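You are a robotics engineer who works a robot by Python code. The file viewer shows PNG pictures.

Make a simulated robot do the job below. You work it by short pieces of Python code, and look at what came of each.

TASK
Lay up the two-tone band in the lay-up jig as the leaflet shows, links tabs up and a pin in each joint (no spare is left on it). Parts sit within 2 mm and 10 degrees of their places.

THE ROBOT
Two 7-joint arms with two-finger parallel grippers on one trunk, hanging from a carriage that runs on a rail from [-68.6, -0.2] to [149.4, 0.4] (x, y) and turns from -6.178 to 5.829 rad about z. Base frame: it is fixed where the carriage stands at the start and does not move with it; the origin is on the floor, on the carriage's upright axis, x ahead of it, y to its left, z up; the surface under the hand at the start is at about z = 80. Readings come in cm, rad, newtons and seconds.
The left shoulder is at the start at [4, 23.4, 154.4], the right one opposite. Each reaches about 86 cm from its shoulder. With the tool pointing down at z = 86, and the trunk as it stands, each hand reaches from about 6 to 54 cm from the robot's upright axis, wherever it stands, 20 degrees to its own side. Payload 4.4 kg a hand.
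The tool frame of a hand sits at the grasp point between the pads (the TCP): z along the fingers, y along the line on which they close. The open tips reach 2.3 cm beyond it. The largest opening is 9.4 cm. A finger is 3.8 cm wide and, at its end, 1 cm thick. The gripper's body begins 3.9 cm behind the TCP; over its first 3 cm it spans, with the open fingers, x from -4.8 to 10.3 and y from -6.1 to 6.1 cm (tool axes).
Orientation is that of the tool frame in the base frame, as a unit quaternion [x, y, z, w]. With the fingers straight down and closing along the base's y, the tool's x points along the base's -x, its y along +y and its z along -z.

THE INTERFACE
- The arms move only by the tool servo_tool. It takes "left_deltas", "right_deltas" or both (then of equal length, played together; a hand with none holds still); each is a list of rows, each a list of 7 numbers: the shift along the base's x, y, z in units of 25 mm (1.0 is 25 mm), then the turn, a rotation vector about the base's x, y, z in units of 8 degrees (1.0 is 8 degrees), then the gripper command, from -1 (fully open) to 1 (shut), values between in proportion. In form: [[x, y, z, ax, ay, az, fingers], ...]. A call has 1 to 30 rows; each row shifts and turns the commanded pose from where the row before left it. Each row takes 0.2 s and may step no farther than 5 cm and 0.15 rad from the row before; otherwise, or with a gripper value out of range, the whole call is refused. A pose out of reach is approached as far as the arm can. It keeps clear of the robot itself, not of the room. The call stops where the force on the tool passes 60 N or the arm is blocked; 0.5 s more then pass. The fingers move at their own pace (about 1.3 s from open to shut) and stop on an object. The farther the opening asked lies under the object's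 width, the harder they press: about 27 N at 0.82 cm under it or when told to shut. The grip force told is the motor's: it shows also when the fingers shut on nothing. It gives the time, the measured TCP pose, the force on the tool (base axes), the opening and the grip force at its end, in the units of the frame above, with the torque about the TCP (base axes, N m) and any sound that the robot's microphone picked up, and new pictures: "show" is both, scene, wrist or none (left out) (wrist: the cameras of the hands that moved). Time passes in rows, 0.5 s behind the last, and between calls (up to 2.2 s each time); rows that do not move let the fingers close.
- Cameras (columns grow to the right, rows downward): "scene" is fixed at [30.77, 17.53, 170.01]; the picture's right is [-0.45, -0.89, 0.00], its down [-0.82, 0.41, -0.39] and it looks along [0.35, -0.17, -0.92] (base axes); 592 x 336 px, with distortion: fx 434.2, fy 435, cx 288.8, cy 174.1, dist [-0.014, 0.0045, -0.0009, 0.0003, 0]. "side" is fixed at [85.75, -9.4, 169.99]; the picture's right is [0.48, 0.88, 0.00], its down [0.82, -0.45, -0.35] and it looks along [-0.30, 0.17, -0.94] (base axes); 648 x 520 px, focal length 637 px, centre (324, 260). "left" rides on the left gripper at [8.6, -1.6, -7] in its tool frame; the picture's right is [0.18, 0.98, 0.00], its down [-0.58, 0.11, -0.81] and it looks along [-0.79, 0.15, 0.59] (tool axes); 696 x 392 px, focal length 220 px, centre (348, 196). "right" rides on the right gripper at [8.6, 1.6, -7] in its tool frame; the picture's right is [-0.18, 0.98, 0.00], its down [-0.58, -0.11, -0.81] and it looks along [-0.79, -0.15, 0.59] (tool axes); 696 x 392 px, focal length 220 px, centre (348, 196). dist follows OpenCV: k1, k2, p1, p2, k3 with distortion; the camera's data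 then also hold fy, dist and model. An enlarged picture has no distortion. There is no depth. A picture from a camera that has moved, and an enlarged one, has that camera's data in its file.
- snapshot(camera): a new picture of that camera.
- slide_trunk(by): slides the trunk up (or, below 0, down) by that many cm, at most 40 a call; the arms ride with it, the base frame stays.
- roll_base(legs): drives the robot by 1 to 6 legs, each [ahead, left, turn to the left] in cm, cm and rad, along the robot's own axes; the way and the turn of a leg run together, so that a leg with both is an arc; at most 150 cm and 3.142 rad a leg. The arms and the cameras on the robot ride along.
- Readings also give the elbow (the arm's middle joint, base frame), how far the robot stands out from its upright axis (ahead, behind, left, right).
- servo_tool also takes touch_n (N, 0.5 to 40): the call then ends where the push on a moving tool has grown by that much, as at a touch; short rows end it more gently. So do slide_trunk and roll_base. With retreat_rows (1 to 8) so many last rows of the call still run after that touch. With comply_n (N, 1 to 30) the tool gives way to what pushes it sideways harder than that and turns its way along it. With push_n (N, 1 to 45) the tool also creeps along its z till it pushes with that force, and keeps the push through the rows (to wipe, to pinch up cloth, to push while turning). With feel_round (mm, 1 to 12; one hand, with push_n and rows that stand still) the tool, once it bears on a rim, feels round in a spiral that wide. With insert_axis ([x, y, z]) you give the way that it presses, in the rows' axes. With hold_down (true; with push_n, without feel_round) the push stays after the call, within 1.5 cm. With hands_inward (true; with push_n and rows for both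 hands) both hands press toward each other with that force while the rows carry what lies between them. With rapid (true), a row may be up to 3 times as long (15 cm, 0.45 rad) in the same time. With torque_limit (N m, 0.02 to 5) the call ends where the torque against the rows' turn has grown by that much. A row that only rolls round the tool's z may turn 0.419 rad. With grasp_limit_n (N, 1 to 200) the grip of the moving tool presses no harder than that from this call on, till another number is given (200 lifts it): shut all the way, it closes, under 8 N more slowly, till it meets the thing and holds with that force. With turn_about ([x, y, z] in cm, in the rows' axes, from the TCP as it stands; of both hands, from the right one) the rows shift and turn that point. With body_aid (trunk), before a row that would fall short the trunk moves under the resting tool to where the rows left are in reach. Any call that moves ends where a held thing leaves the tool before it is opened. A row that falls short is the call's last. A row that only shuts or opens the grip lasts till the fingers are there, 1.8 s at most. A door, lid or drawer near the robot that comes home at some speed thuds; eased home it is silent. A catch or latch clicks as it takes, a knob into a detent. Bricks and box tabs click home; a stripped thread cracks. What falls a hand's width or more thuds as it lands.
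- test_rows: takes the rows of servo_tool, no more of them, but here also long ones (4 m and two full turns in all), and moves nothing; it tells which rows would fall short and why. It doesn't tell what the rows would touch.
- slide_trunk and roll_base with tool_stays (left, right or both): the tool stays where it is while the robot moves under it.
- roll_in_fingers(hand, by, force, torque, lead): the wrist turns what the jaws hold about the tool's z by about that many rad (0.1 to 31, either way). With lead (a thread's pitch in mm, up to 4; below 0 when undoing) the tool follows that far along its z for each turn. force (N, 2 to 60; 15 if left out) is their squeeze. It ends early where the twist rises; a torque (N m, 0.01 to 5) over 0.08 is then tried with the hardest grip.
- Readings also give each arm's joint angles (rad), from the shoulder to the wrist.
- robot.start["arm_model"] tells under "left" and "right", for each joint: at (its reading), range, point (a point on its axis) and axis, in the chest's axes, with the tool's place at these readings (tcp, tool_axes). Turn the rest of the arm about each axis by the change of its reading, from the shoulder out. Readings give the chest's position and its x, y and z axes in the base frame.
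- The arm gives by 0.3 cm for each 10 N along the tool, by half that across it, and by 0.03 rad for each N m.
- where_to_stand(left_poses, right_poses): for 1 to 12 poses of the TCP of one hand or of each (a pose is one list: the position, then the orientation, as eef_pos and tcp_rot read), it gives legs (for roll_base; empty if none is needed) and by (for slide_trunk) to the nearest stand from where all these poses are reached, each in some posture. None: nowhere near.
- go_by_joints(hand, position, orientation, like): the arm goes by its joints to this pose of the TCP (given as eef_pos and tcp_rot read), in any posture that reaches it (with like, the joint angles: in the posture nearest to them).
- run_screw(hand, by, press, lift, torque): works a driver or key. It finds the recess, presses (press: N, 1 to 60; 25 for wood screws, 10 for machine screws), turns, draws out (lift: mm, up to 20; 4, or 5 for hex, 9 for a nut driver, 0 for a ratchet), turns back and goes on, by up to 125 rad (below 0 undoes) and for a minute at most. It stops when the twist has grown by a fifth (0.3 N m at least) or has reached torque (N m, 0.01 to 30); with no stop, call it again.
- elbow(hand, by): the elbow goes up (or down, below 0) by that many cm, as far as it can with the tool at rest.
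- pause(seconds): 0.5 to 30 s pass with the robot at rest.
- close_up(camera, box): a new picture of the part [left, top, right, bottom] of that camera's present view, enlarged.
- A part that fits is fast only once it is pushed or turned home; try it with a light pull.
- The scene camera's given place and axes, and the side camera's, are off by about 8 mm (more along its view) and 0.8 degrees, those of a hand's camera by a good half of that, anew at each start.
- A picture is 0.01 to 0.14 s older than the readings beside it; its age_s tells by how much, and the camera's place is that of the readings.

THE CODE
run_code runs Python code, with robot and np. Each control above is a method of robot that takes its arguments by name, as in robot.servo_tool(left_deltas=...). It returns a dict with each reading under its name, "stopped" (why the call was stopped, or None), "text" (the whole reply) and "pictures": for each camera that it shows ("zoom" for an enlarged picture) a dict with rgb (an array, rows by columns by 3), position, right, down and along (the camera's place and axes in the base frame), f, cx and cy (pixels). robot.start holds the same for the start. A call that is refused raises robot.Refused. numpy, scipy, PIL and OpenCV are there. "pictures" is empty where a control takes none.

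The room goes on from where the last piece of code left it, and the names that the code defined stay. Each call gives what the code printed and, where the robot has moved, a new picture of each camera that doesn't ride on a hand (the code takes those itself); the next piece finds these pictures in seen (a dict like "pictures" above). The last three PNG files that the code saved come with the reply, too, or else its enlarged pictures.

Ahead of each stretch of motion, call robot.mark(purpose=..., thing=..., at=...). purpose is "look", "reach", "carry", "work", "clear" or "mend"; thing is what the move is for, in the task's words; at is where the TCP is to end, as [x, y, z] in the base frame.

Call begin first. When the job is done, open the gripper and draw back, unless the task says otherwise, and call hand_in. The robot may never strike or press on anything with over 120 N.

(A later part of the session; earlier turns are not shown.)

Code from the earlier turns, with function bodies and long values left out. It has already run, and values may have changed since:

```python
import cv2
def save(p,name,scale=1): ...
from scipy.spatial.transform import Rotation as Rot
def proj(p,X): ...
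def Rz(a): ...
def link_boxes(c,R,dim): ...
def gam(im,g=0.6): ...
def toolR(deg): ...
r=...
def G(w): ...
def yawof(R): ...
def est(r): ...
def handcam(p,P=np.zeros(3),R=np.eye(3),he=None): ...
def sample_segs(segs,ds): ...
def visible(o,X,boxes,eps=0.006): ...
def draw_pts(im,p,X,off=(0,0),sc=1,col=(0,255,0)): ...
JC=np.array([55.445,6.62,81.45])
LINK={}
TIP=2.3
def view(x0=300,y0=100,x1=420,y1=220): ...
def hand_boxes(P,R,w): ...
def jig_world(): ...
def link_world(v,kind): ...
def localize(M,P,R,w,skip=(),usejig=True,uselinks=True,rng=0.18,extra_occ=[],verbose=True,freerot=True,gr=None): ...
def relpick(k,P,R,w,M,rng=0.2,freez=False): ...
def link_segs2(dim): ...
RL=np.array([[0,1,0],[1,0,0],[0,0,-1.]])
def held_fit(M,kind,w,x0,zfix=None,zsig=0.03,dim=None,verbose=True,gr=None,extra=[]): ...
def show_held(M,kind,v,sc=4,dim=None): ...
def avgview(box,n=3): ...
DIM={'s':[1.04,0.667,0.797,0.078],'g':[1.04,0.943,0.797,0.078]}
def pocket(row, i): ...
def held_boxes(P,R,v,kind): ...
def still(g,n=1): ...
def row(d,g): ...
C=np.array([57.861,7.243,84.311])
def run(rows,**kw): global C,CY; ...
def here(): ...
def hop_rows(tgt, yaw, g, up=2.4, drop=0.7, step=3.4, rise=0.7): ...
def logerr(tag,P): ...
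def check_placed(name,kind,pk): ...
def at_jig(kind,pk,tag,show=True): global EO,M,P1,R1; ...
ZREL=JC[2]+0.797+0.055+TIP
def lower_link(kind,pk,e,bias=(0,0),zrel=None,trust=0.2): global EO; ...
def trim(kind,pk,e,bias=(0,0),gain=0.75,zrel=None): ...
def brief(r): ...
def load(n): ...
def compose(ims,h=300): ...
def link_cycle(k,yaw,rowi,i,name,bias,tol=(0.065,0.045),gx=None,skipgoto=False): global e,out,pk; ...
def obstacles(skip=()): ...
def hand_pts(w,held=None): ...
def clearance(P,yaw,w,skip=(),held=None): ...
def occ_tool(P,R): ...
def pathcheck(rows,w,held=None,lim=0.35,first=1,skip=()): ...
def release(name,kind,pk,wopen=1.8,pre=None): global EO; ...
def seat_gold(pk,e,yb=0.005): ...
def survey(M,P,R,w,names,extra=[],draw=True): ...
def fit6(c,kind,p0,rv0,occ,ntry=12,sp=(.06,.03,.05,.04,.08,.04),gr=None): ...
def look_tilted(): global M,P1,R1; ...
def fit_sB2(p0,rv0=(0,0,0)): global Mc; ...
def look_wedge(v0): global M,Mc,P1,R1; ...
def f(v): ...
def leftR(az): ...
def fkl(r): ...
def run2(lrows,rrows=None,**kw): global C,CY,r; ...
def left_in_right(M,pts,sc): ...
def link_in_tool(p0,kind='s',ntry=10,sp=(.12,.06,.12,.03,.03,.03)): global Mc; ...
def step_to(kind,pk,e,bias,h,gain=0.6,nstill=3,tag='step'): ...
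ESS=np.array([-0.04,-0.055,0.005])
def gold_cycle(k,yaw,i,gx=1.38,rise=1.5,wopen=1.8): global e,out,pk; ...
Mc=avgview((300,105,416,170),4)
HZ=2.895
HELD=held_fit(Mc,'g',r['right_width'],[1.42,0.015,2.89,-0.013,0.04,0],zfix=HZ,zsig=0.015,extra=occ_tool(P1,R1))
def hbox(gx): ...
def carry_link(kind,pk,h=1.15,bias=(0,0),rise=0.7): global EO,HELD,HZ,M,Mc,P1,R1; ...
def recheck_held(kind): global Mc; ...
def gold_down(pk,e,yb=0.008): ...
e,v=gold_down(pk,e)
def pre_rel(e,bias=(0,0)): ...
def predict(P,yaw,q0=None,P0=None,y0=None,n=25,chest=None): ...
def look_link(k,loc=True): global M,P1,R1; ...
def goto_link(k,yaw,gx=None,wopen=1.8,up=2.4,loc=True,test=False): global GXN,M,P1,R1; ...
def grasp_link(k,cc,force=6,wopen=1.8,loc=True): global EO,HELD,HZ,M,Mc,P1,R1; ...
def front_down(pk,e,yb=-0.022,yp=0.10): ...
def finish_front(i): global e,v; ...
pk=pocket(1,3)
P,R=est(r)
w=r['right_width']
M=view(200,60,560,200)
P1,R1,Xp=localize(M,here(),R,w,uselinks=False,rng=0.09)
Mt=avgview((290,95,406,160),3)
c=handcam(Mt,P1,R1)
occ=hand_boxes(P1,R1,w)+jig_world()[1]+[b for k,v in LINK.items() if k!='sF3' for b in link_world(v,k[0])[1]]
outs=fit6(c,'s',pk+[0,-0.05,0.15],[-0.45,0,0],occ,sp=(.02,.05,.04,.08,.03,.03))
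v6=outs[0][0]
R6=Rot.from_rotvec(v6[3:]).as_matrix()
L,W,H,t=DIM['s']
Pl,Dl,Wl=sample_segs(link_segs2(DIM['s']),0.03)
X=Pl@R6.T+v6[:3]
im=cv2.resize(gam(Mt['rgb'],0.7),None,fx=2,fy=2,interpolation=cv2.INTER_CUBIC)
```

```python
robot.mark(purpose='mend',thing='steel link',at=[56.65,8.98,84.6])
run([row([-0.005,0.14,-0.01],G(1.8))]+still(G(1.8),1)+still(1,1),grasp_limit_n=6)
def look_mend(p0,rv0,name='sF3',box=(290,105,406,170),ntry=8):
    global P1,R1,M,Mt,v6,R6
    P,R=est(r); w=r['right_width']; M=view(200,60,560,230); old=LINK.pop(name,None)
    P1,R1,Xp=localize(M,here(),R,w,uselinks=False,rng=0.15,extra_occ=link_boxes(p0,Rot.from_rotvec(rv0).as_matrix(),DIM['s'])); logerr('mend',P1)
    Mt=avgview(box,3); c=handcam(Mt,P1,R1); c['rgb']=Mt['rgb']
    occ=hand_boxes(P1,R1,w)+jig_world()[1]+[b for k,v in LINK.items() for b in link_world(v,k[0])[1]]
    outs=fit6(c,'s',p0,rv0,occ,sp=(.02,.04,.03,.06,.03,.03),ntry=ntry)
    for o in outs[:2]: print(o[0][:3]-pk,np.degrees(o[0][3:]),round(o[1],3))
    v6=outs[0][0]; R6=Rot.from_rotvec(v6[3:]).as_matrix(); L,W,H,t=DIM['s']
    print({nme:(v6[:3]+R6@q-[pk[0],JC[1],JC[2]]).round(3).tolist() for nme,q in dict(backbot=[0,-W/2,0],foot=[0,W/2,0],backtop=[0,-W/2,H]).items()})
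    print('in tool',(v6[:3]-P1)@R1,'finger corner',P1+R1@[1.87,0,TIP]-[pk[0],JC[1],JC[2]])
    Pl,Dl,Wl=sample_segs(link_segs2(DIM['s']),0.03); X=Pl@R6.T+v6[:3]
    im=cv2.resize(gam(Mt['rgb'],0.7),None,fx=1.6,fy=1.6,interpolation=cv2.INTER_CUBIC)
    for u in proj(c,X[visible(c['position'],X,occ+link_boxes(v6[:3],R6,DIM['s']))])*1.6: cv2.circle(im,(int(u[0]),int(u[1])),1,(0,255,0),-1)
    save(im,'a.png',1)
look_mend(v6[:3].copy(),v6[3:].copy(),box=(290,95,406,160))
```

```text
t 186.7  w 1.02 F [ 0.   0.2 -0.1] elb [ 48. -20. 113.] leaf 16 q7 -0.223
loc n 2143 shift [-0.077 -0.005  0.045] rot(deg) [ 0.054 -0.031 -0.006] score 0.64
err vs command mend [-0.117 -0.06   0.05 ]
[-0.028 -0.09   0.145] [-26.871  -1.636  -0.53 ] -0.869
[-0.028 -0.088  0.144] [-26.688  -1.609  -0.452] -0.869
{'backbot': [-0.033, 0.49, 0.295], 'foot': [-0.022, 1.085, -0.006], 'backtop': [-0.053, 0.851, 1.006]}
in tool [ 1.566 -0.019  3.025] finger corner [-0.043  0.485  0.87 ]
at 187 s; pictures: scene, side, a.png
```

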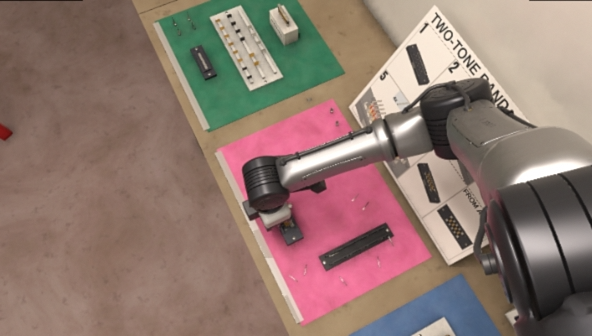

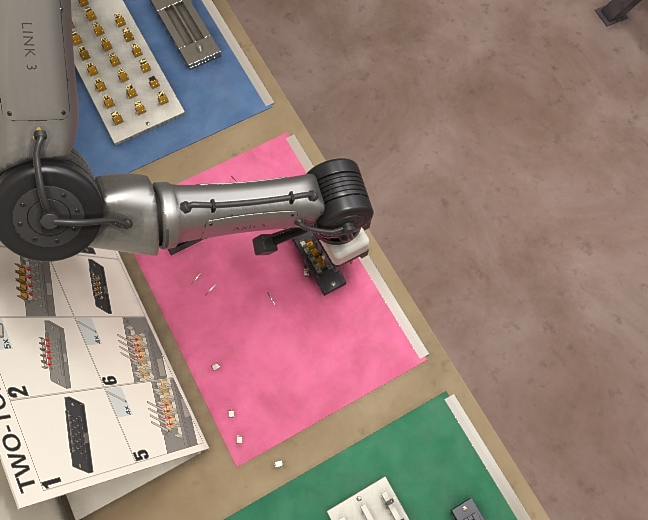

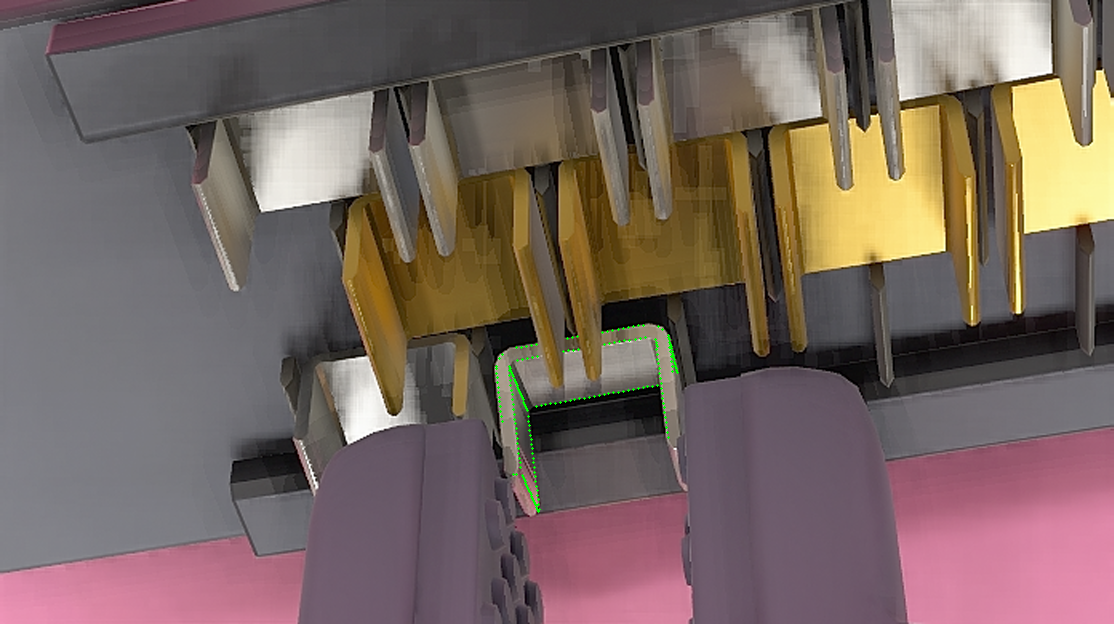

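```python
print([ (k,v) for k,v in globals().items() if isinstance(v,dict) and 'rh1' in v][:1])
F0=np.array([pk[0]-0.022,JC[1]+1.085,JC[2]]); arm=P1-F0; TILT=0.0
def rx(a): return Rot.from_rotvec([np.radians(a),0,0]).as_matrix()
def tilt_rows(steps,arm,g):
    rows=[]; a=arm.copy()
    for d,da in steps:
        a2=rx(da)@a; dd=np.array(d)+a2-a; a=a2; rows.append([dd[0]/2.5,dd[1]/2.5,dd[2]/2.5,da/8,0,0,g])
    return rows
held_t=(v6[:3]-P1)@R1; held_R=R1.T@R6
rows=tilt_rows([([0.02,0.08,0.22],0),([0,0.09,0.25],2),([0,0.02,0.1],5),([0,0,0],6),([0,0,0],4)],arm,1)+still(1,2)
robot.mark(purpose='mend',thing='steel link',at=[56.65,8.2,85.4])
run(rows); TILT=17
P,R=est(r); look_mend(here()+R@held_t,Rot.from_matrix(R@held_R).as_rotvec(),box=(290,105,406,170))
```

```text
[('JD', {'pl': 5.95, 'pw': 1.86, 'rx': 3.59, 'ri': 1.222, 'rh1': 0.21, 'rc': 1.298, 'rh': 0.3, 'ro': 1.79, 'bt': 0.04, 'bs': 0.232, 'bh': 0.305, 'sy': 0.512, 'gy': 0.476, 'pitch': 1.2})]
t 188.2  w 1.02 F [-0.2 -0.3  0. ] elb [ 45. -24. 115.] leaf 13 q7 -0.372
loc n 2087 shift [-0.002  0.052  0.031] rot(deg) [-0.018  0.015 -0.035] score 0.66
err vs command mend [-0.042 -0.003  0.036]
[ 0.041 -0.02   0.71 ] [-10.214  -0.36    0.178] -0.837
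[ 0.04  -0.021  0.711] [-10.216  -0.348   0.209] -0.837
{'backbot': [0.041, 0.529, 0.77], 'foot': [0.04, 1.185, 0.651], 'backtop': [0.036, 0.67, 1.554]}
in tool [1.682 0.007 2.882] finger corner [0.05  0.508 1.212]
at 188 s; pictures: scene, side, a.png
```

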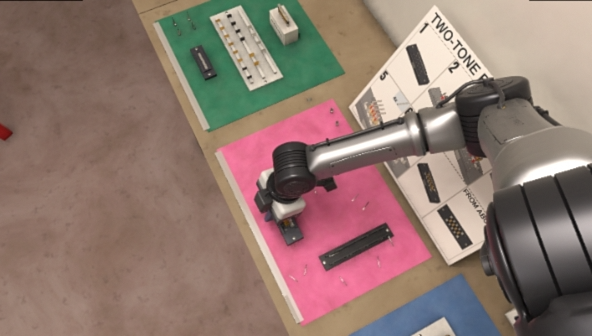

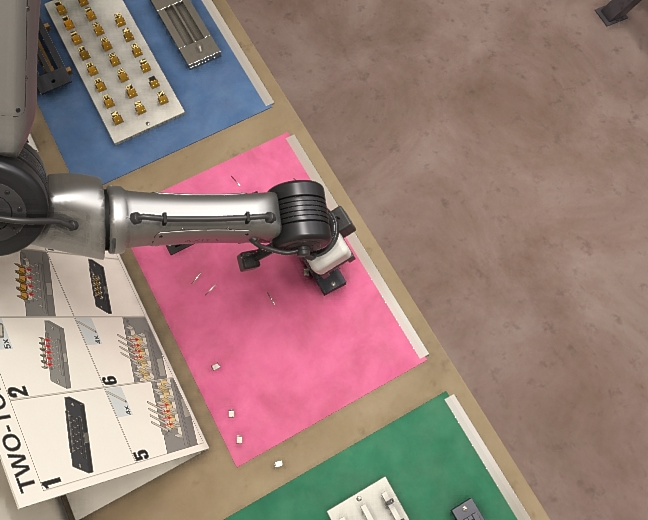

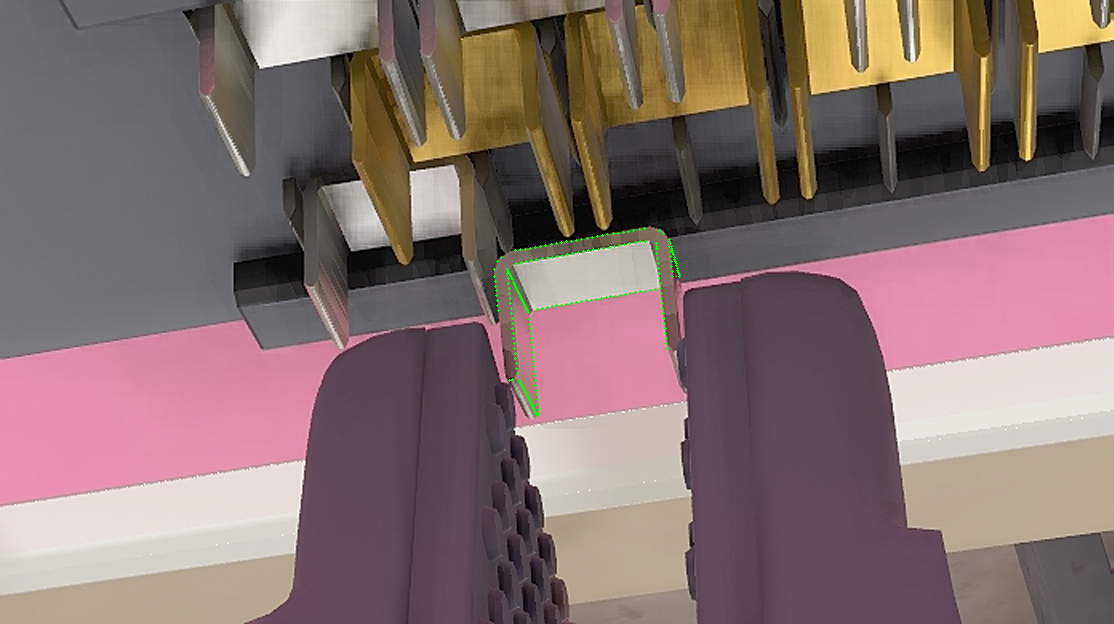

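```python
L,W,H,t=DIM['s']; O=np.array([pk[0],JC[1],JC[2]])
def mend_state():
    cc=P1+R1@held_t; Rl=R1@held_R
    foot=cc+Rl@[0,W/2,0]-O; back=cc+Rl@[0,-W/2,0]-O; fc=P1+R1@[1.87,0,TIP]-O
    print('foot',foot,'back',back,'finger corner',fc); return foot,back,fc
def mend_loc():
    global P1,R1,M
    P,R=est(r); w=r['right_width']; M=view(200,60,560,230)
    P1,R1,Xp=localize(M,here(),R,w,uselinks=False,rng=0.09,extra_occ=link_boxes(here()+R@held_t,R@held_R,DIM['s'])); logerr('mend',P1); return mend_state()
foot,back,fc=mend_state()
d=np.array([0,1.215,0.33])-foot; d[0]*=0.6
run([row(d*[0.8,0.8,0.5],1),row(d*[0.2,0.2,0.5],1)]+still(1,3)); foot,back,fc=mend_loc()
```

```text
foot [0.073 1.338 0.55 ] back [0.06  0.681 0.664] finger corner [0.05  0.508 1.212]
t 189.3  w 1.02 F [-0.1 -0.2  0.3] elb [ 45. -24. 115.] leaf 13 q7 -0.375
loc n 2049 shift [-0.01   0.064  0.021] rot(deg) [0. 0. 0.] score 0.66
err vs command mend [-0.05   0.009  0.026]
foot [0.022 1.219 0.321] back [0.011 0.562 0.436] finger corner [0.    0.39  0.984]
at 189 s; pictures: scene, side, 2154_zoom.png, 2155_zoom.png, 2156_zoom.png
```

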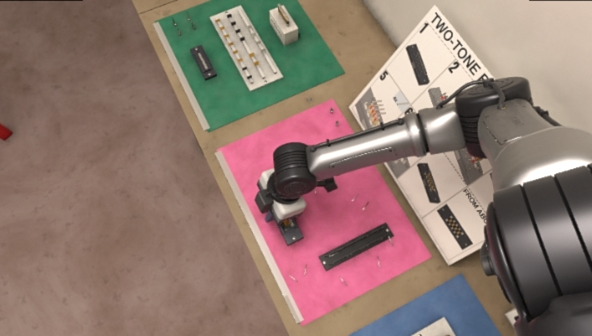

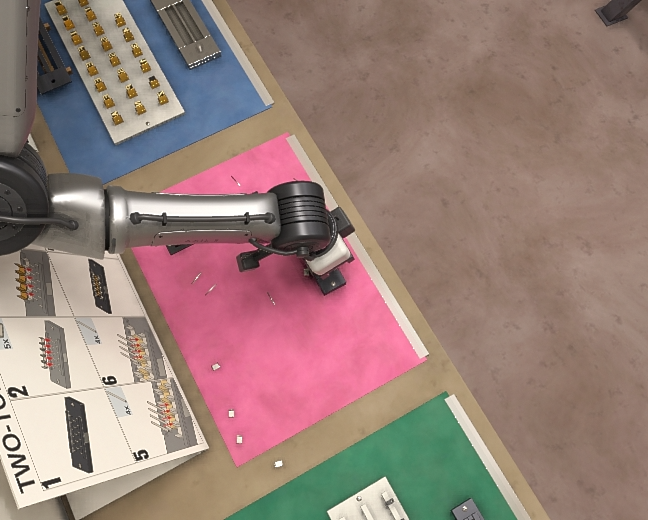

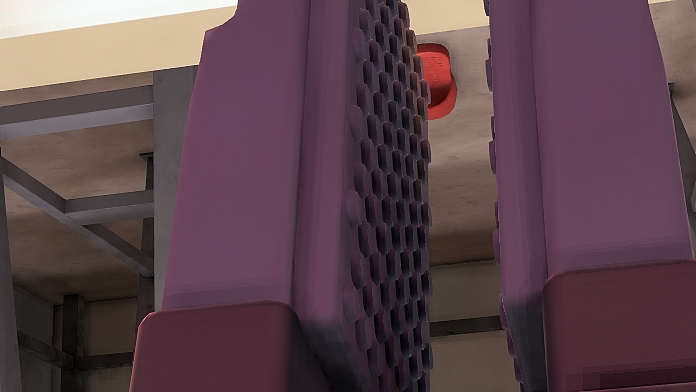

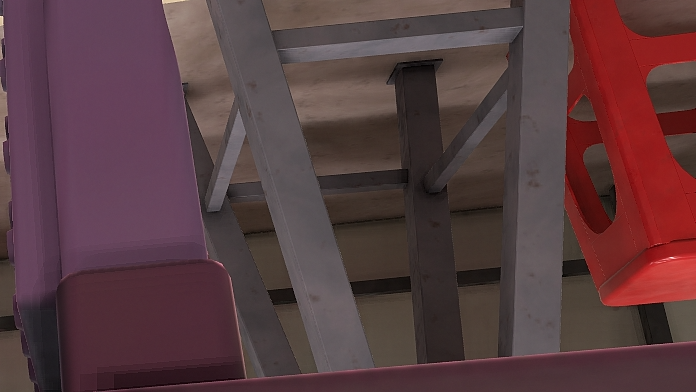

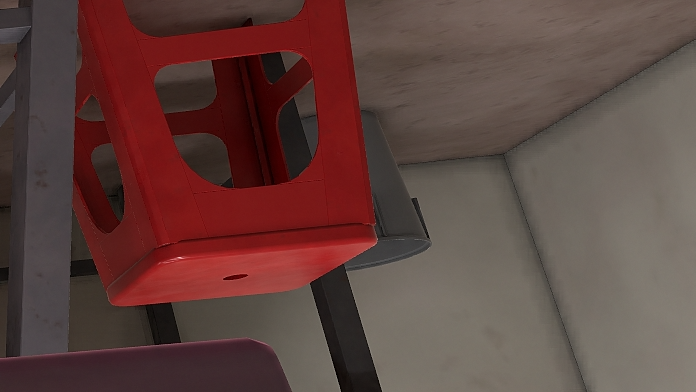

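```python
d=np.array([-0.01,-0.012,0.85-fc[2]])
run([row(d,1)]+still(1,3)); foot,back,fc=mend_loc()
Mt=avgview((290,95,406,160),2); save(gam(Mt['rgb'],0.7),'a.png',1.6)
```

```text
t 190.2  w 1.02 F [0.1 0.3 0.2] elb [ 46. -24. 115.] leaf 13 q7 -0.377
loc n 2024 shift [-0.007  0.077  0.052] rot(deg) [-0.  0.  0.] score 0.67
err vs command mend [-0.047  0.022  0.057]
foot [0.016 1.22  0.217] back [0.004 0.563 0.332] finger corner [-0.007  0.391  0.881]
at 190 s; pictures: scene, side, a.png
```

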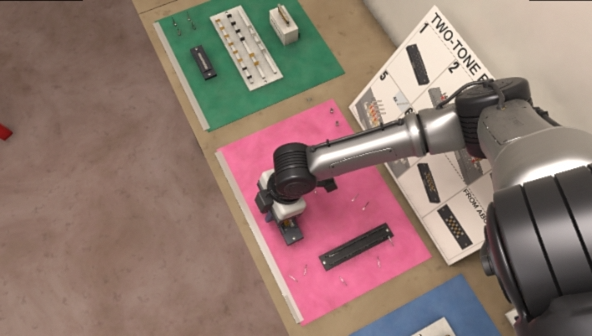

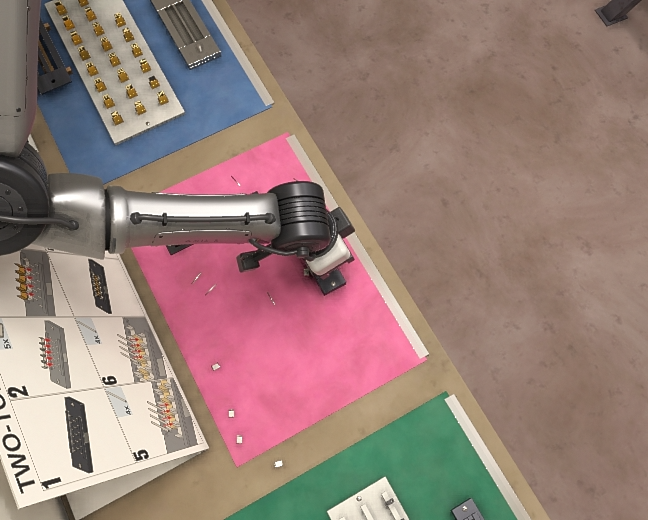

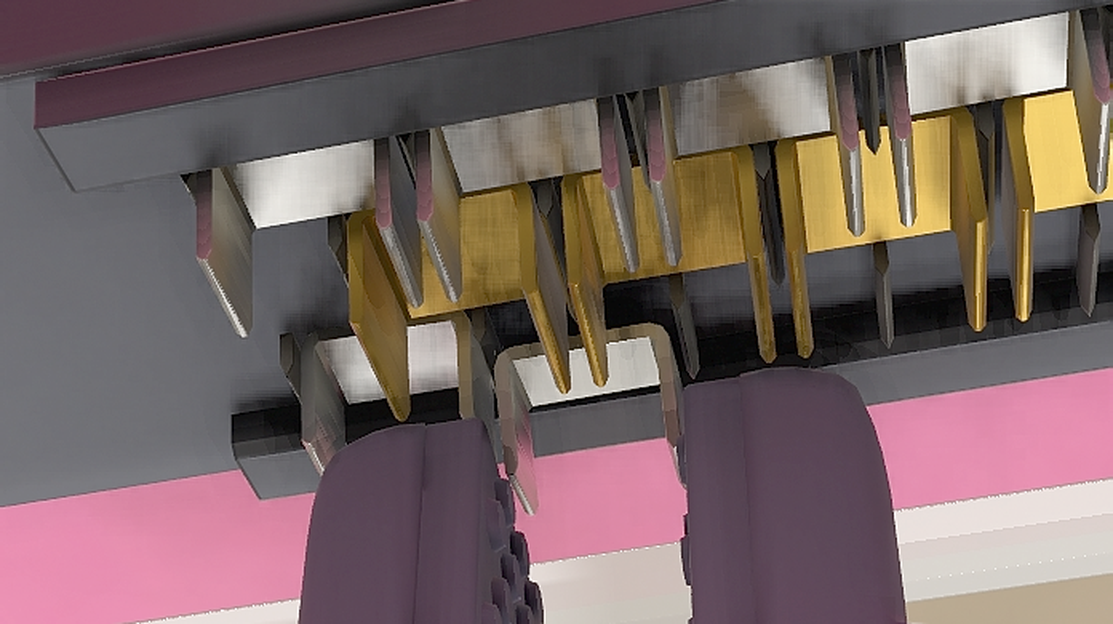

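```python
run([row([-0.005,-0.015,-0.015],1)]+still(G(1.7),1))
check_placed('sF3','s',pk)
```

```text
t 190.9  w 1.74 F [ 0.7  0.6 -0.6] elb [ 45. -24. 115.] leaf 13 q7 -0.377
loc n 2001 shift [-0.046  0.014  0.075] rot(deg) [0.028 0.016 0.052] score 0.65
placed sF3 offset mm [ 0.05 -0.02  0.  ] yaw -0.0 score 0.80
at 191 s; pictures: scene, side, b.png
```

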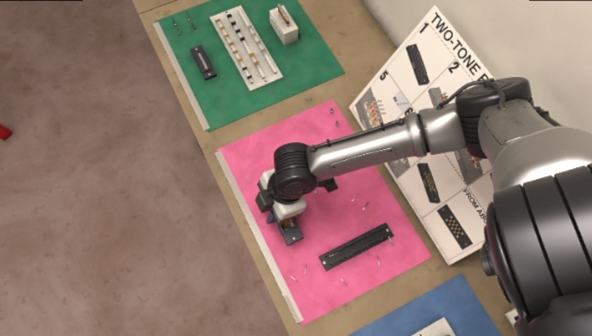

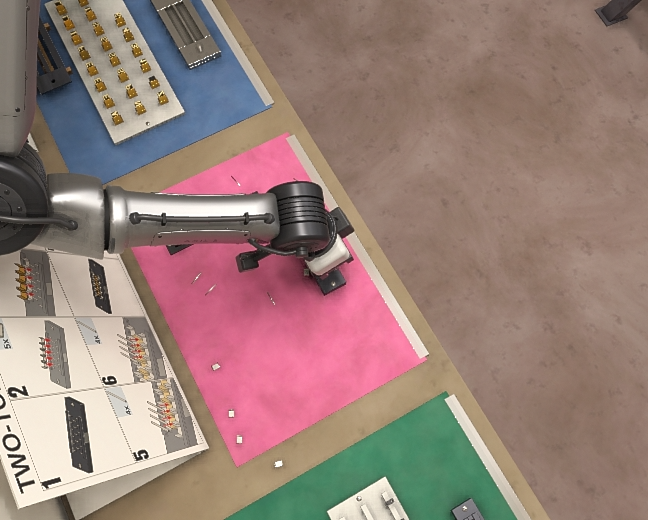

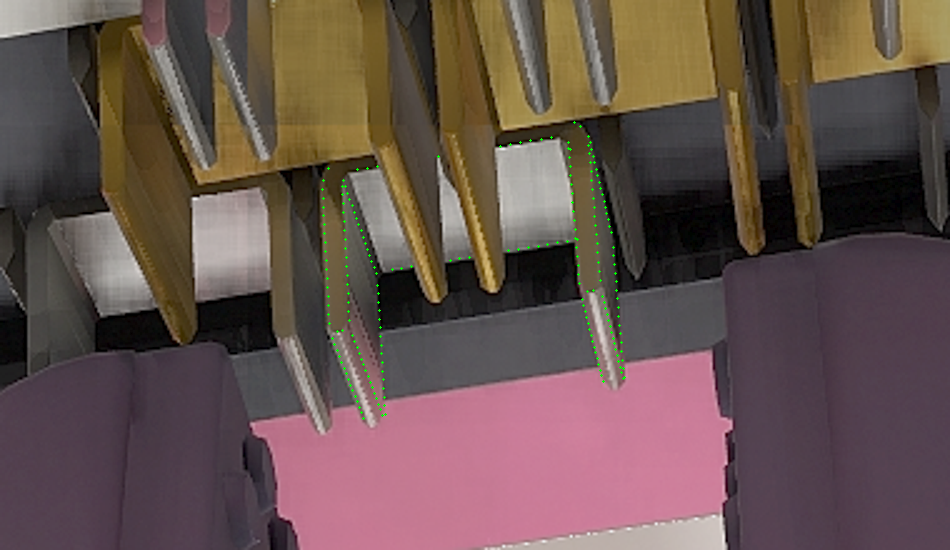

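```python
for yw in (178.5,358.5):
    print(yw,predict(np.r_[LINK['s8'][:2]-1.45*toolR(yw)[:2,0],83.2],yw))
def untilt(rows,tilt):
    out=[]; Rp=rx(tilt); yw=0; left=tilt
    for rw in rows:
        yw+=rw[5]*8; room=np.sqrt(max(0,8.5**2-(rw[5]*8)**2)); da=min(left,room,6.5); left-=da
        Rn=Rz(np.radians(yw))@rx(left); rv=np.degrees(Rot.from_matrix(Rn@Rp.T).as_rotvec())/8; Rp=Rn
        out.append([*rw[:3],*map(float,rv),rw[6]])
    assert left<1e-9; return out
k='s8'; yaw=358.5; GXN=1.45
tgt=np.r_[LINK[k][:2]-GXN*toolR(yaw)[:2,0],LINK[k][3]+0.797+0.9+TIP]
rows0=hop_rows(tgt,yaw,G(1.8),up=2.0,rise=0.6); pathcheck(rows0,1.8); rows=untilt(rows0,TILT); print(np.array(rows).round(2))
print(robot.test_rows(right_deltas=rows)['text'])
```

```text
178.5 (array([-0.67,  0.43,  0.69,  1.47,  0.76, -1.21,  0.55]), array([ 38., -27., 113.]), np.float64(9.3))
358.5 (array([-0.98,  1.19, -0.2 ,  1.55,  1.07, -0.4 , -1.72]), array([ 57., -24., 130.]), np.float64(14.8))
path rows 15 least clearance (0.98, 's8', np.float64(15.0))
[[ 0.    0.    0.24 -0.81  0.    0.    0.62]
 [ 0.03 -0.15  0.24 -0.81 -0.04  0.63  0.62]
 [ 0.18 -0.78  0.16 -0.41 -0.06  0.98  0.62]
 [ 0.21 -0.89  0.06 -0.08 -0.03  0.98  0.62]
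 [ 0.21 -0.89  0.02  0.    0.    0.98  0.62]
 [ 0.21 -0.89  0.    0.    0.    0.98  0.62]
 [ 0.21 -0.89 -0.01  0.    0.    0.98  0.62]
 [ 0.21 -0.89 -0.03  0.    0.    0.98  0.62]
 [ 0.21 -0.89 -0.05  0.    0.    0.98  0.62]
 [ 0.21 -0.89 -0.08  0.    0.    0.98  0.62]
 [ 0.21 -0.88 -0.13  0.    0.    0.98  0.62]
 [ 0.15 -0.64 -0.25  0.    0.    0.98  0.62]
 [ 0.01 -0.06 -0.19  0.    0.    0.63  0.62]
 [ 0.    0.   -0.2   0.    0.    0.    0.62]
 [ 0.    0.   -0.08  0.    0.    0.    0.62]]
every row is in reach
at 191 s; pictures: scene, side
```

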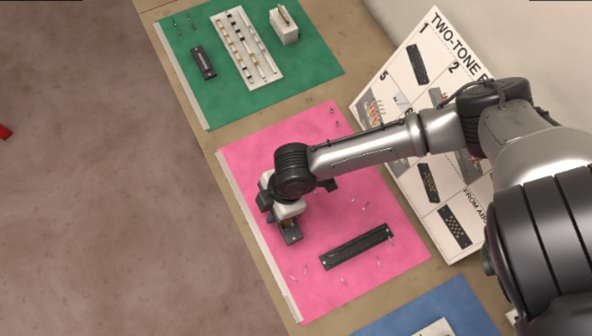

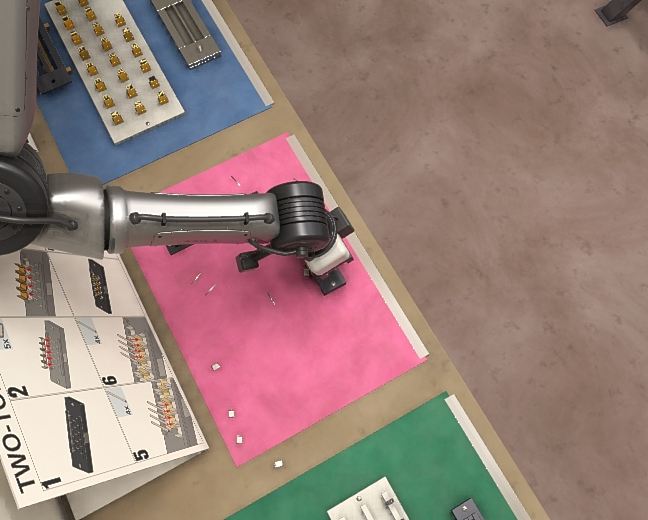

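```python
robot.mark(purpose='reach',thing='steel link',at=[float(tgt[0]),float(tgt[1]),83.17])
run(rows); CY=yaw; TILT=0
out=look_link('s8',loc=False); print(out,np.degrees(R1[:2,2]),yawof(R1))
```

```text
t 194.2  w 1.74 F [-0.2  0.  -0.3] elb [ 57. -25. 131.] leaf 20 q7 -1.724
link [ 63.368 -14.009  80.261] map [ 63.261 -13.857] yaw 88.1 score 0.72 in tool [1.596 0.197 3.996]
(array([ 63.368, -14.009,  80.261]), np.float64(1.5377148946975452), np.float64(0.7234701354660236)) [-0.113  0.116] 358.2813700269562
at 194 s; pictures: scene, side, a.png
```

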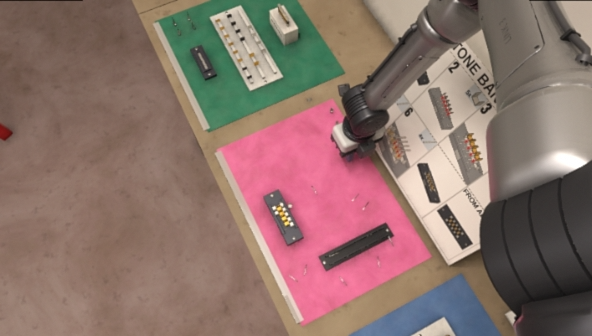

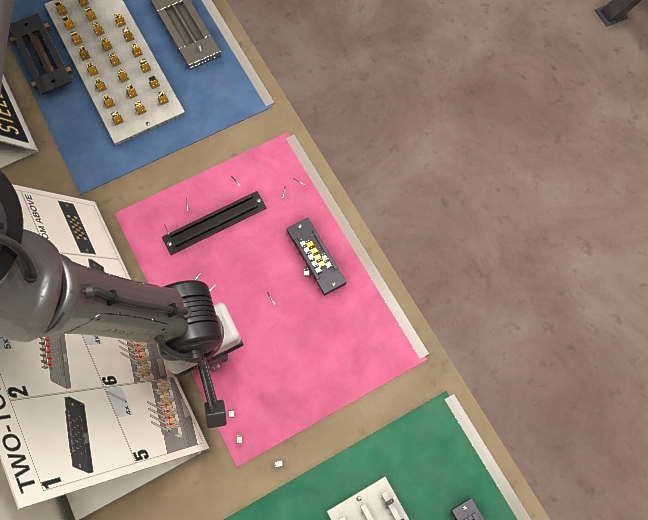

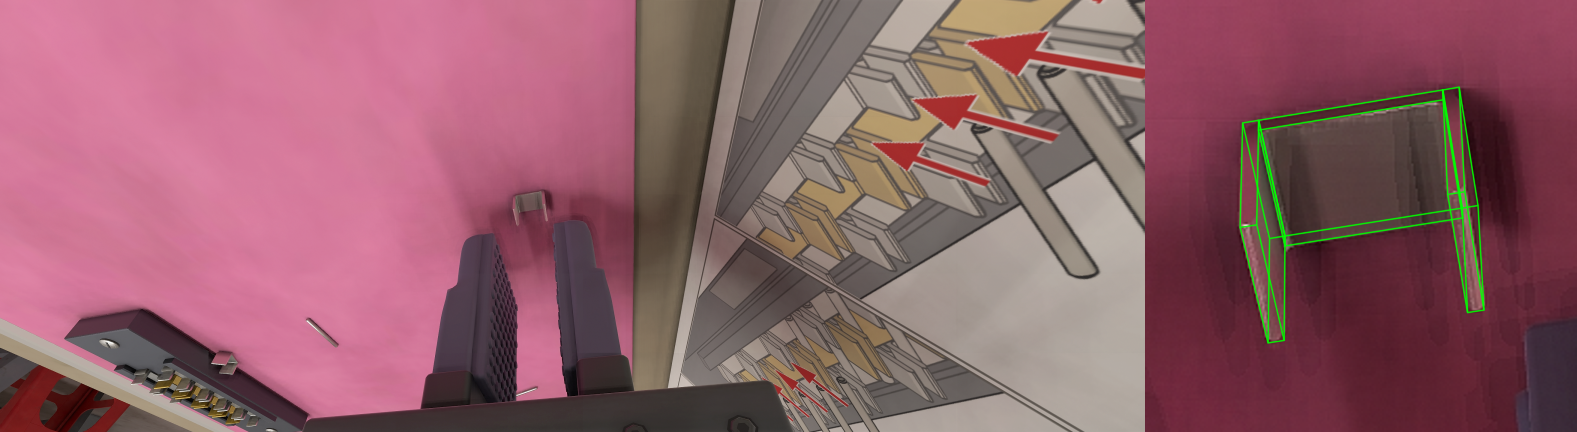

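```python
P,R=est(r); print(here(),P,r['right_eef_pos'])
M2=view(40,120,300,260); Pa,Ra,Xp=localize(M2,0.5*(here()+P),R,r['right_width'],skip=('s8',),rng=0.21); print(Pa)
c,cc2,a2,s2=relpick('s8',Pa,Ra,r['right_width'],M,rng=0.3); print(cc2,s2,(cc2-Pa)@Ra)
c,cc3,a3,s3=relpick('s8',P1,R1,r['right_width'],M,rng=0.3,freez=True); print(cc3,s3,(cc3-P1)@R1)
save(draw_pts(gam(M2['rgb'],0.7),handcam(M2,Pa,Ra),Xp),'a.png',0.8)
```

```text
[ 61.812 -13.819  84.258] [ 61.727 -13.664  84.268] [61.71, -13.6, 84.27]
loc n 2547 shift [-0.143  0.151  0.053] rot(deg) [-0.014 -0.064  0.013] score 0.74
[ 61.626 -13.591  84.317]
[ 63.173 -13.819  80.261] 0.7191543699832403 [1.556 0.19  4.053]
[ 63.371 -14.012  80.265] 0.7236827739496953 [1.599 0.2   3.992]
at 194 s; pictures: a.png
```

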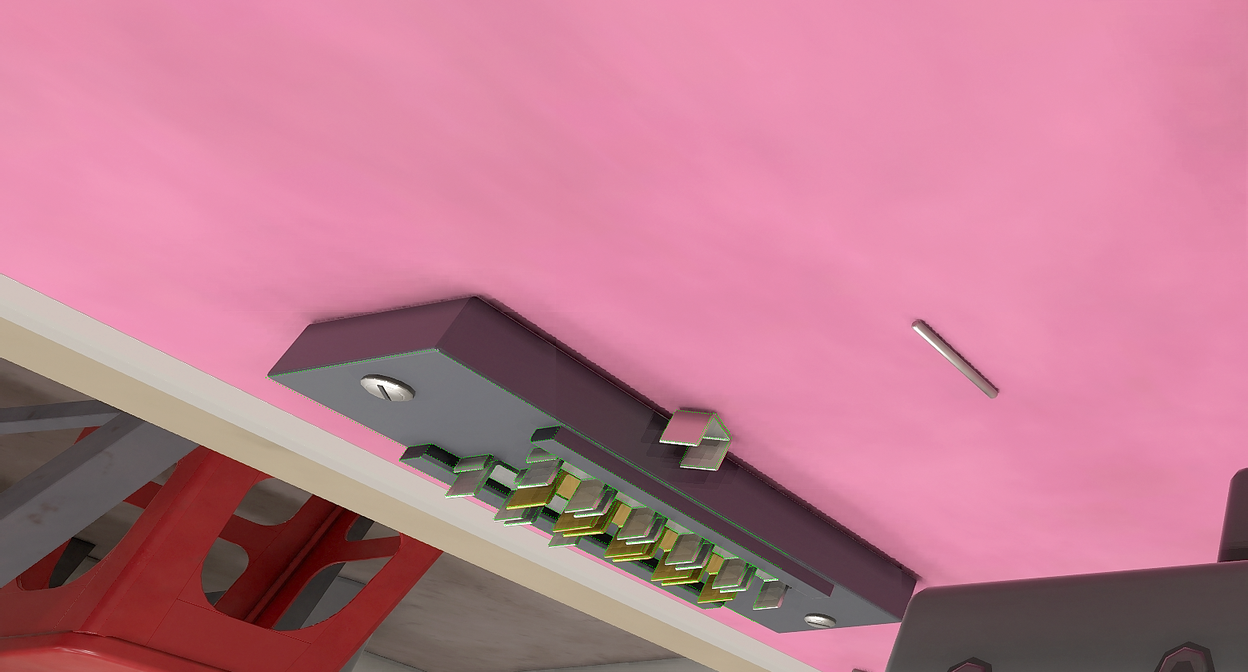

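```python
P1=C+0.65*(Pa-C)+0.35*ESS; R1=Ra
grasp_link('s8',cc2,loc=False,wopen=1.74); im1=load('b.png'); pk=pocket(1,2); e=carry_link('s',pk,bias=(0.04,0.10)); compose([im1,load('b.png'),load('a.png')],380)
```

```text
t 196.3  w 1.01 F [0.2 0.  0.1] elb [ 56. -25. 130.] leaf 19 q7 -1.761
held base [ 1.539 -0.008  2.907] rot [ 1.8 -1.  -0.1] score 0.798
held base [ 1.501 -0.017  2.957] rot [ 1.9 -1.  -0. ] score 0.799
HZ loc 2.906692392694809 free 2.9565626242117333 width 1.01
held base [ 1.518 -0.014  2.935] rot [ 1.9 -1.  -0. ] score 0.799
path rows 15 least clearance (0.35, 'gP1', np.float64(15.0))
t 199.8  w 1.01 F [-0.7 -0.5 -0.4] elb [ 48. -20. 113.] leaf 16 q7 -0.197
held base [ 1.594 -0.     2.84 ] rot [ 1.4  0.2 -0.1] score 0.784
held base [ 1.55  -0.008  2.895] rot [ 1.3 -0.5  0. ] score 0.779
loc n 2198 shift [-0.049  0.043  0.103] rot(deg) [ 0.043 -0.016  0.063] score 0.63
err vs command hover [-0.089 -0.012  0.108]
hover tcp [55.417  9.155 85.638] yaw 270.06 tilt [ 0.02 -0.12] part rel place [-0.016  0.104  1.296]
at 200 s; pictures: scene, side, c.png
```

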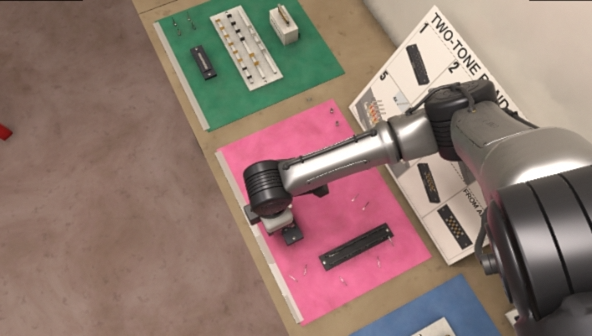

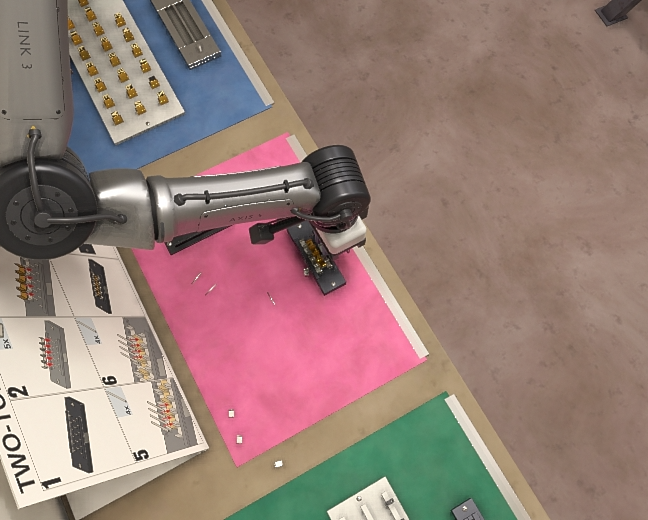

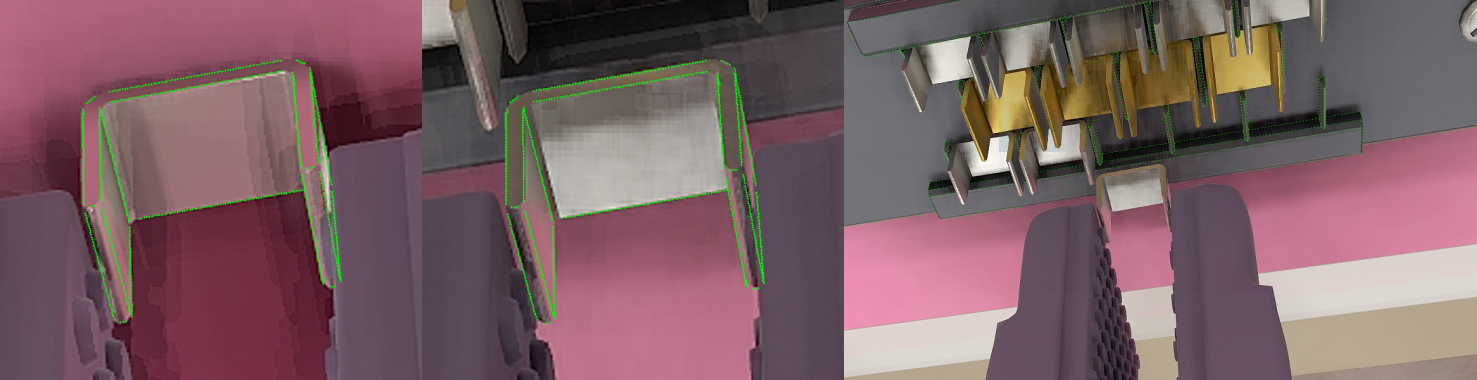

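```python
def front_down(pk,e,yb=0.012,yp=0.10):
    if abs(e[0])>0.11 or abs(e[1]-yp)>0.08: e=step_to('s',pk,e,(0,yp),0.98,gain=0.6)
    e=step_to('s',pk,e,(0,yp),0.44,gain=0.4,nstill=2)
    hrel=ZREL-JC[2]-HZ
    for t in range(4):
        if abs(e[1]-yb-0.005)<0.032 and abs(e[0])<0.06 and e[2]<hrel+0.04: break
        e=step_to('s',pk,e,(0,yb),max(hrel,0.26) +0.01 if (abs(e[1]-yb)<0.1 and abs(e[0])<0.1) else 0.38,gain=0.75 if t==0 else 0.5) if e[2]>0.33 else step_to('s',pk,e,(0,yb),hrel+0.01,gain=0.5)
    v=recheck_held('s'); print('held change',v[:3]-HELD[:3],np.degrees(v[3:]-HELD[3:]))
    return e,v
def finish_front(i):
    global e,v
    e,v=front_down(pk,e); im1=load('b.png')
    if -0.02<e[1]<0.055 and abs(e[0])<0.07 and np.abs(np.degrees(v[3:]-HELD[3:])).max()<2.5 and e[2]<0.33:
        release('sF%d'%i,'s',pk,pre=pre_rel(e)); compose([im1,load('b.png')],400)
    else: print('NOT RELEASED')
finish_front(2)
```

```text
t 200.8  w 1.01 F [ 0.  -0.2  0. ] elb [ 47. -20. 113.] leaf 16 q7 -0.208
loc n 2081 shift [ 0.052  0.022 -0.045] rot(deg) [ 0.041 -0.014  0.027] score 0.63
err vs command step [-0.037  0.009  0.063]
step tcp [55.475  9.175 84.737] yaw 270.03 tilt [ 0.01 -0.12] part rel place [0.041 0.124 0.395]
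t 201.7  w 1.01 F [ 0.1 -0.1 -0.1] elb [ 47. -20. 113.] leaf 15 q7 -0.208
loc n 2050 shift [-0.021 -0.024  0.055] rot(deg) [-0.022  0.019  0.054] score 0.62
err vs command step [-0.059 -0.015  0.118]
step tcp [55.423  9.067 84.777] yaw 270.05 tilt [-0.02 -0.18] part rel place [-0.012  0.012  0.436]
t 202.8  w 1.01 F [-0.1 -0.6  1.6] elb [ 47. -20. 113.] leaf 15 q7 -0.209
loc n 2037 shift [ 0.022 -0.004  0.028] rot(deg) [ 0.031 -0.024  0.014] score 0.63
err vs command step [-0.037 -0.019  0.145]
step tcp [55.451  9.063 84.638] yaw 270.01 tilt [ 0.02 -0.13] part rel place [0.017 0.011 0.296]
t 203.7  w 1.01 F [-0.5 -0.3  2.7] elb [ 47. -20. 113.] leaf 16 q7 -0.209
loc n 2042 shift [ 0.01  -0.013  0.013] rot(deg) [ 0.03  -0.015  0.026] score 0.61
err vs command step [-0.027 -0.032  0.159]
step tcp [55.453  9.05  84.621] yaw 270.03 tilt [ 0.01 -0.13] part rel place [ 0.019 -0.002  0.279]
Traceback (most recent call last):
  File "code125", line 16, in <module>
    finish_front(2)
    ~~~~~~~~~~~~^^^
  File "code125", line 12, in finish_front
    e,v=front_down(pk,e); im1=load('b.png')
        ~~~~~~~~~~^^^^^^
  File "code125", line 7, in front_down
    e=step_to('s',pk,e,(0,yb),max(hrel,0.26) +0.01 if (abs(e[1]-yb)<0.1 and abs(e[0])<0.1) else 0.38,gain=0.75 if t==0 else 0.5) if e[2]>0.33 else step_to('s',pk,e,(0,yb),hrel+0.01,gain=0.5)
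                                                                                                                                                   ~~~~~~~^^^^^^^^^^^^^^^^^^^^^^^^^^^^^^^^^^^^
  File "code87", line 6, in step_to
    F=np.array(r['right_mean force']); e=at_jig(kind,pk,tag); assert np.linalg.norm(F)<1.7,'contact'
                                                                     ^^^^^^^^^^^^^^^^^^^^^
AssertionError: contact
at 204 s; pictures: scene, side, a.png
```

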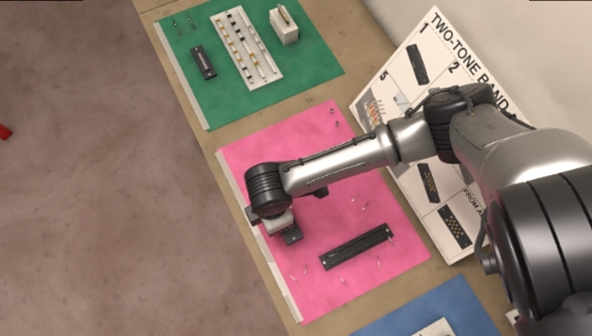

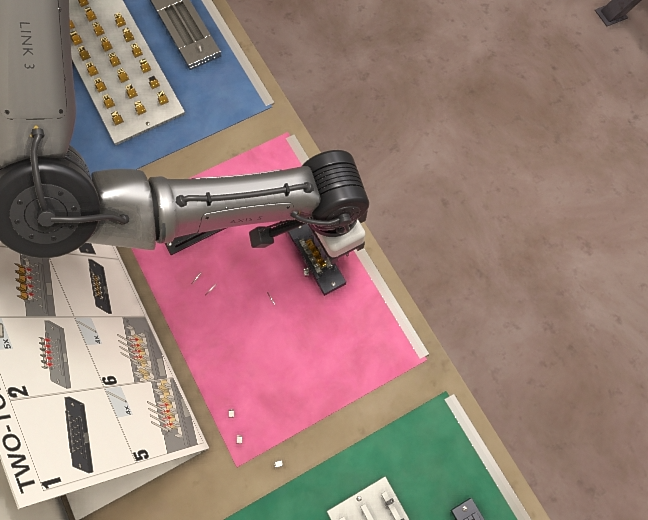

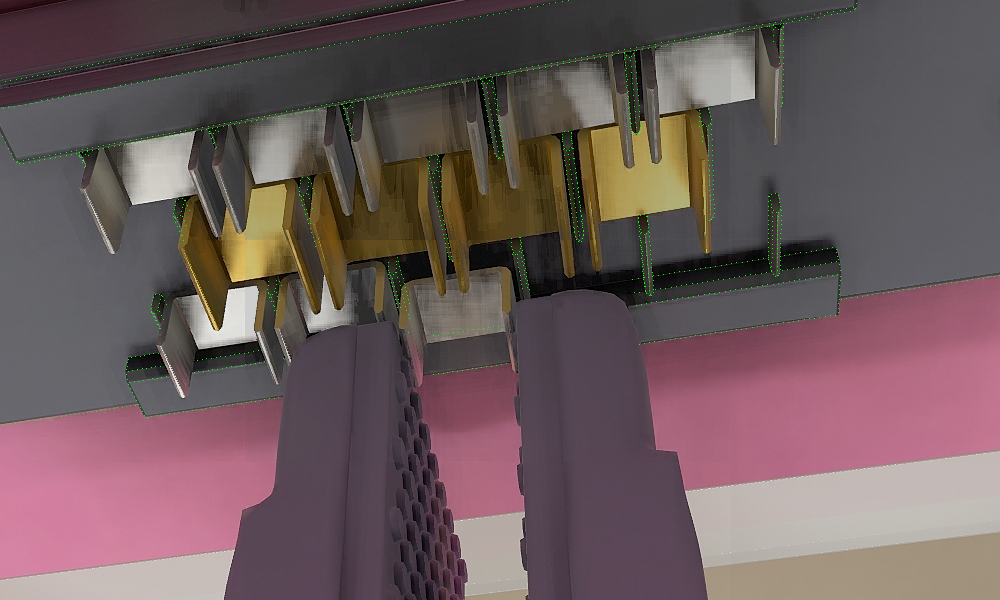

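```python
v=recheck_held('s'); print(HELD,v)
def edges(v):
    Rl=R1@Rot.from_rotvec(v[3:]).as_matrix()@RL; cc=P1+R1@v[:3]-[pk[0],JC[1],JC[2]]; a,b=cc+Rl@[0,0.3335,0],cc-Rl@[0,0.3335,0]
    return (a,b) if a[1]<b[1] else (b,a)
for z in (2.85,2.9,2.95,3.0):
    vv=held_fit(Mc,'s',r['right_width'],v+np.r_[np.array([-0.72,-0.17,1])*(z-v[2]),0,0,0],zfix=z,zsig=0.004,extra=occ_tool(P1,R1)); print(z,edges(vv))
save(show_held(Mc,'s',v,3),'b.png'); print(r['right_ft_torque'])
```

```text
held base [ 1.444 -0.004  2.895] rot [ 0.9 -5.5  0.9] score 0.791
[ 1.55  -0.008  2.895  0.023 -0.009  0.   ] [ 1.444 -0.004  2.895  0.016 -0.096  0.016]
held base [1.481 0.013 2.85 ] rot [-0.8 -5.1 -0.3] score 0.793
2.85 (array([-0.   ,  0.611,  0.295]), array([-0.004,  1.275,  0.353]))
held base [ 1.44  -0.005  2.9  ] rot [ 0.9 -5.5  0.9] score 0.791
2.9 (array([0.011, 0.651, 0.243]), array([0.021, 1.315, 0.305]))
held base [ 1.401 -0.013  2.95 ] rot [ 1.  -5.4  0.9] score 0.786
2.95 (array([0.019, 0.69 , 0.193]), array([0.028, 1.354, 0.255]))
held base [ 1.366 -0.019  3.   ] rot [ 0.5 -5.4  0.5] score 0.749
3.0 (array([0.027, 0.725, 0.143]), array([0.033, 1.389, 0.204]))
[-0.08, 0.01, 0.0]
at 204 s; pictures: b.png
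```

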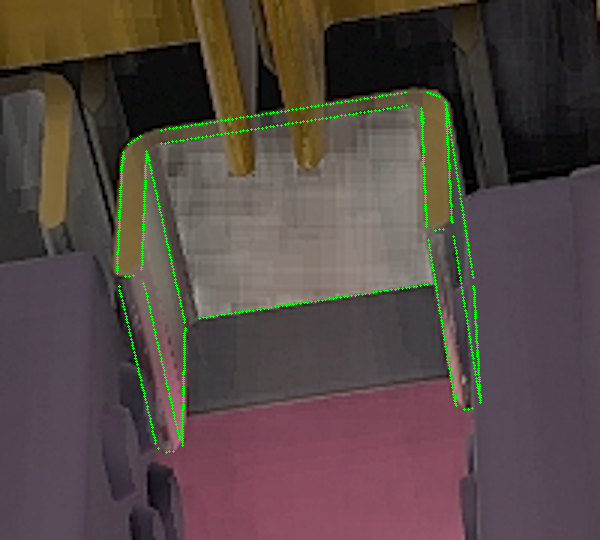

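```python
HELD=v.copy(); HZ=2.897
run([row([0,-0.02,0.11],1),row([-0.01,-0.075,0.0],1)]+still(1,3))
e=at_jig('s',pk,'chk'); v=recheck_held('s'); print(edges(v))
```

```text
t 204.8  w 1.01 F [ 0.1 -0.1 -0.1] elb [ 48. -20. 113.] leaf 15 q7 -0.209
loc n 2070 shift [-0.034 -0.013 -0.086] rot(deg) [0.025 0.054 0.08 ] score 0.64
err vs command chk [-0.061 -0.045  0.073]
chk tcp [55.408  8.942 84.645] yaw 270.08 tilt [-0.05 -0.14] part rel place [-0.031 -0.004  0.303]
held base [ 1.448 -0.004  2.897] rot [ 0.9 -6.1  0.9] score 0.794
(array([-0.036,  0.535,  0.266]), array([-0.028,  1.199,  0.336]))
at 205 s; pictures: scene, side, a.png, b.png
```

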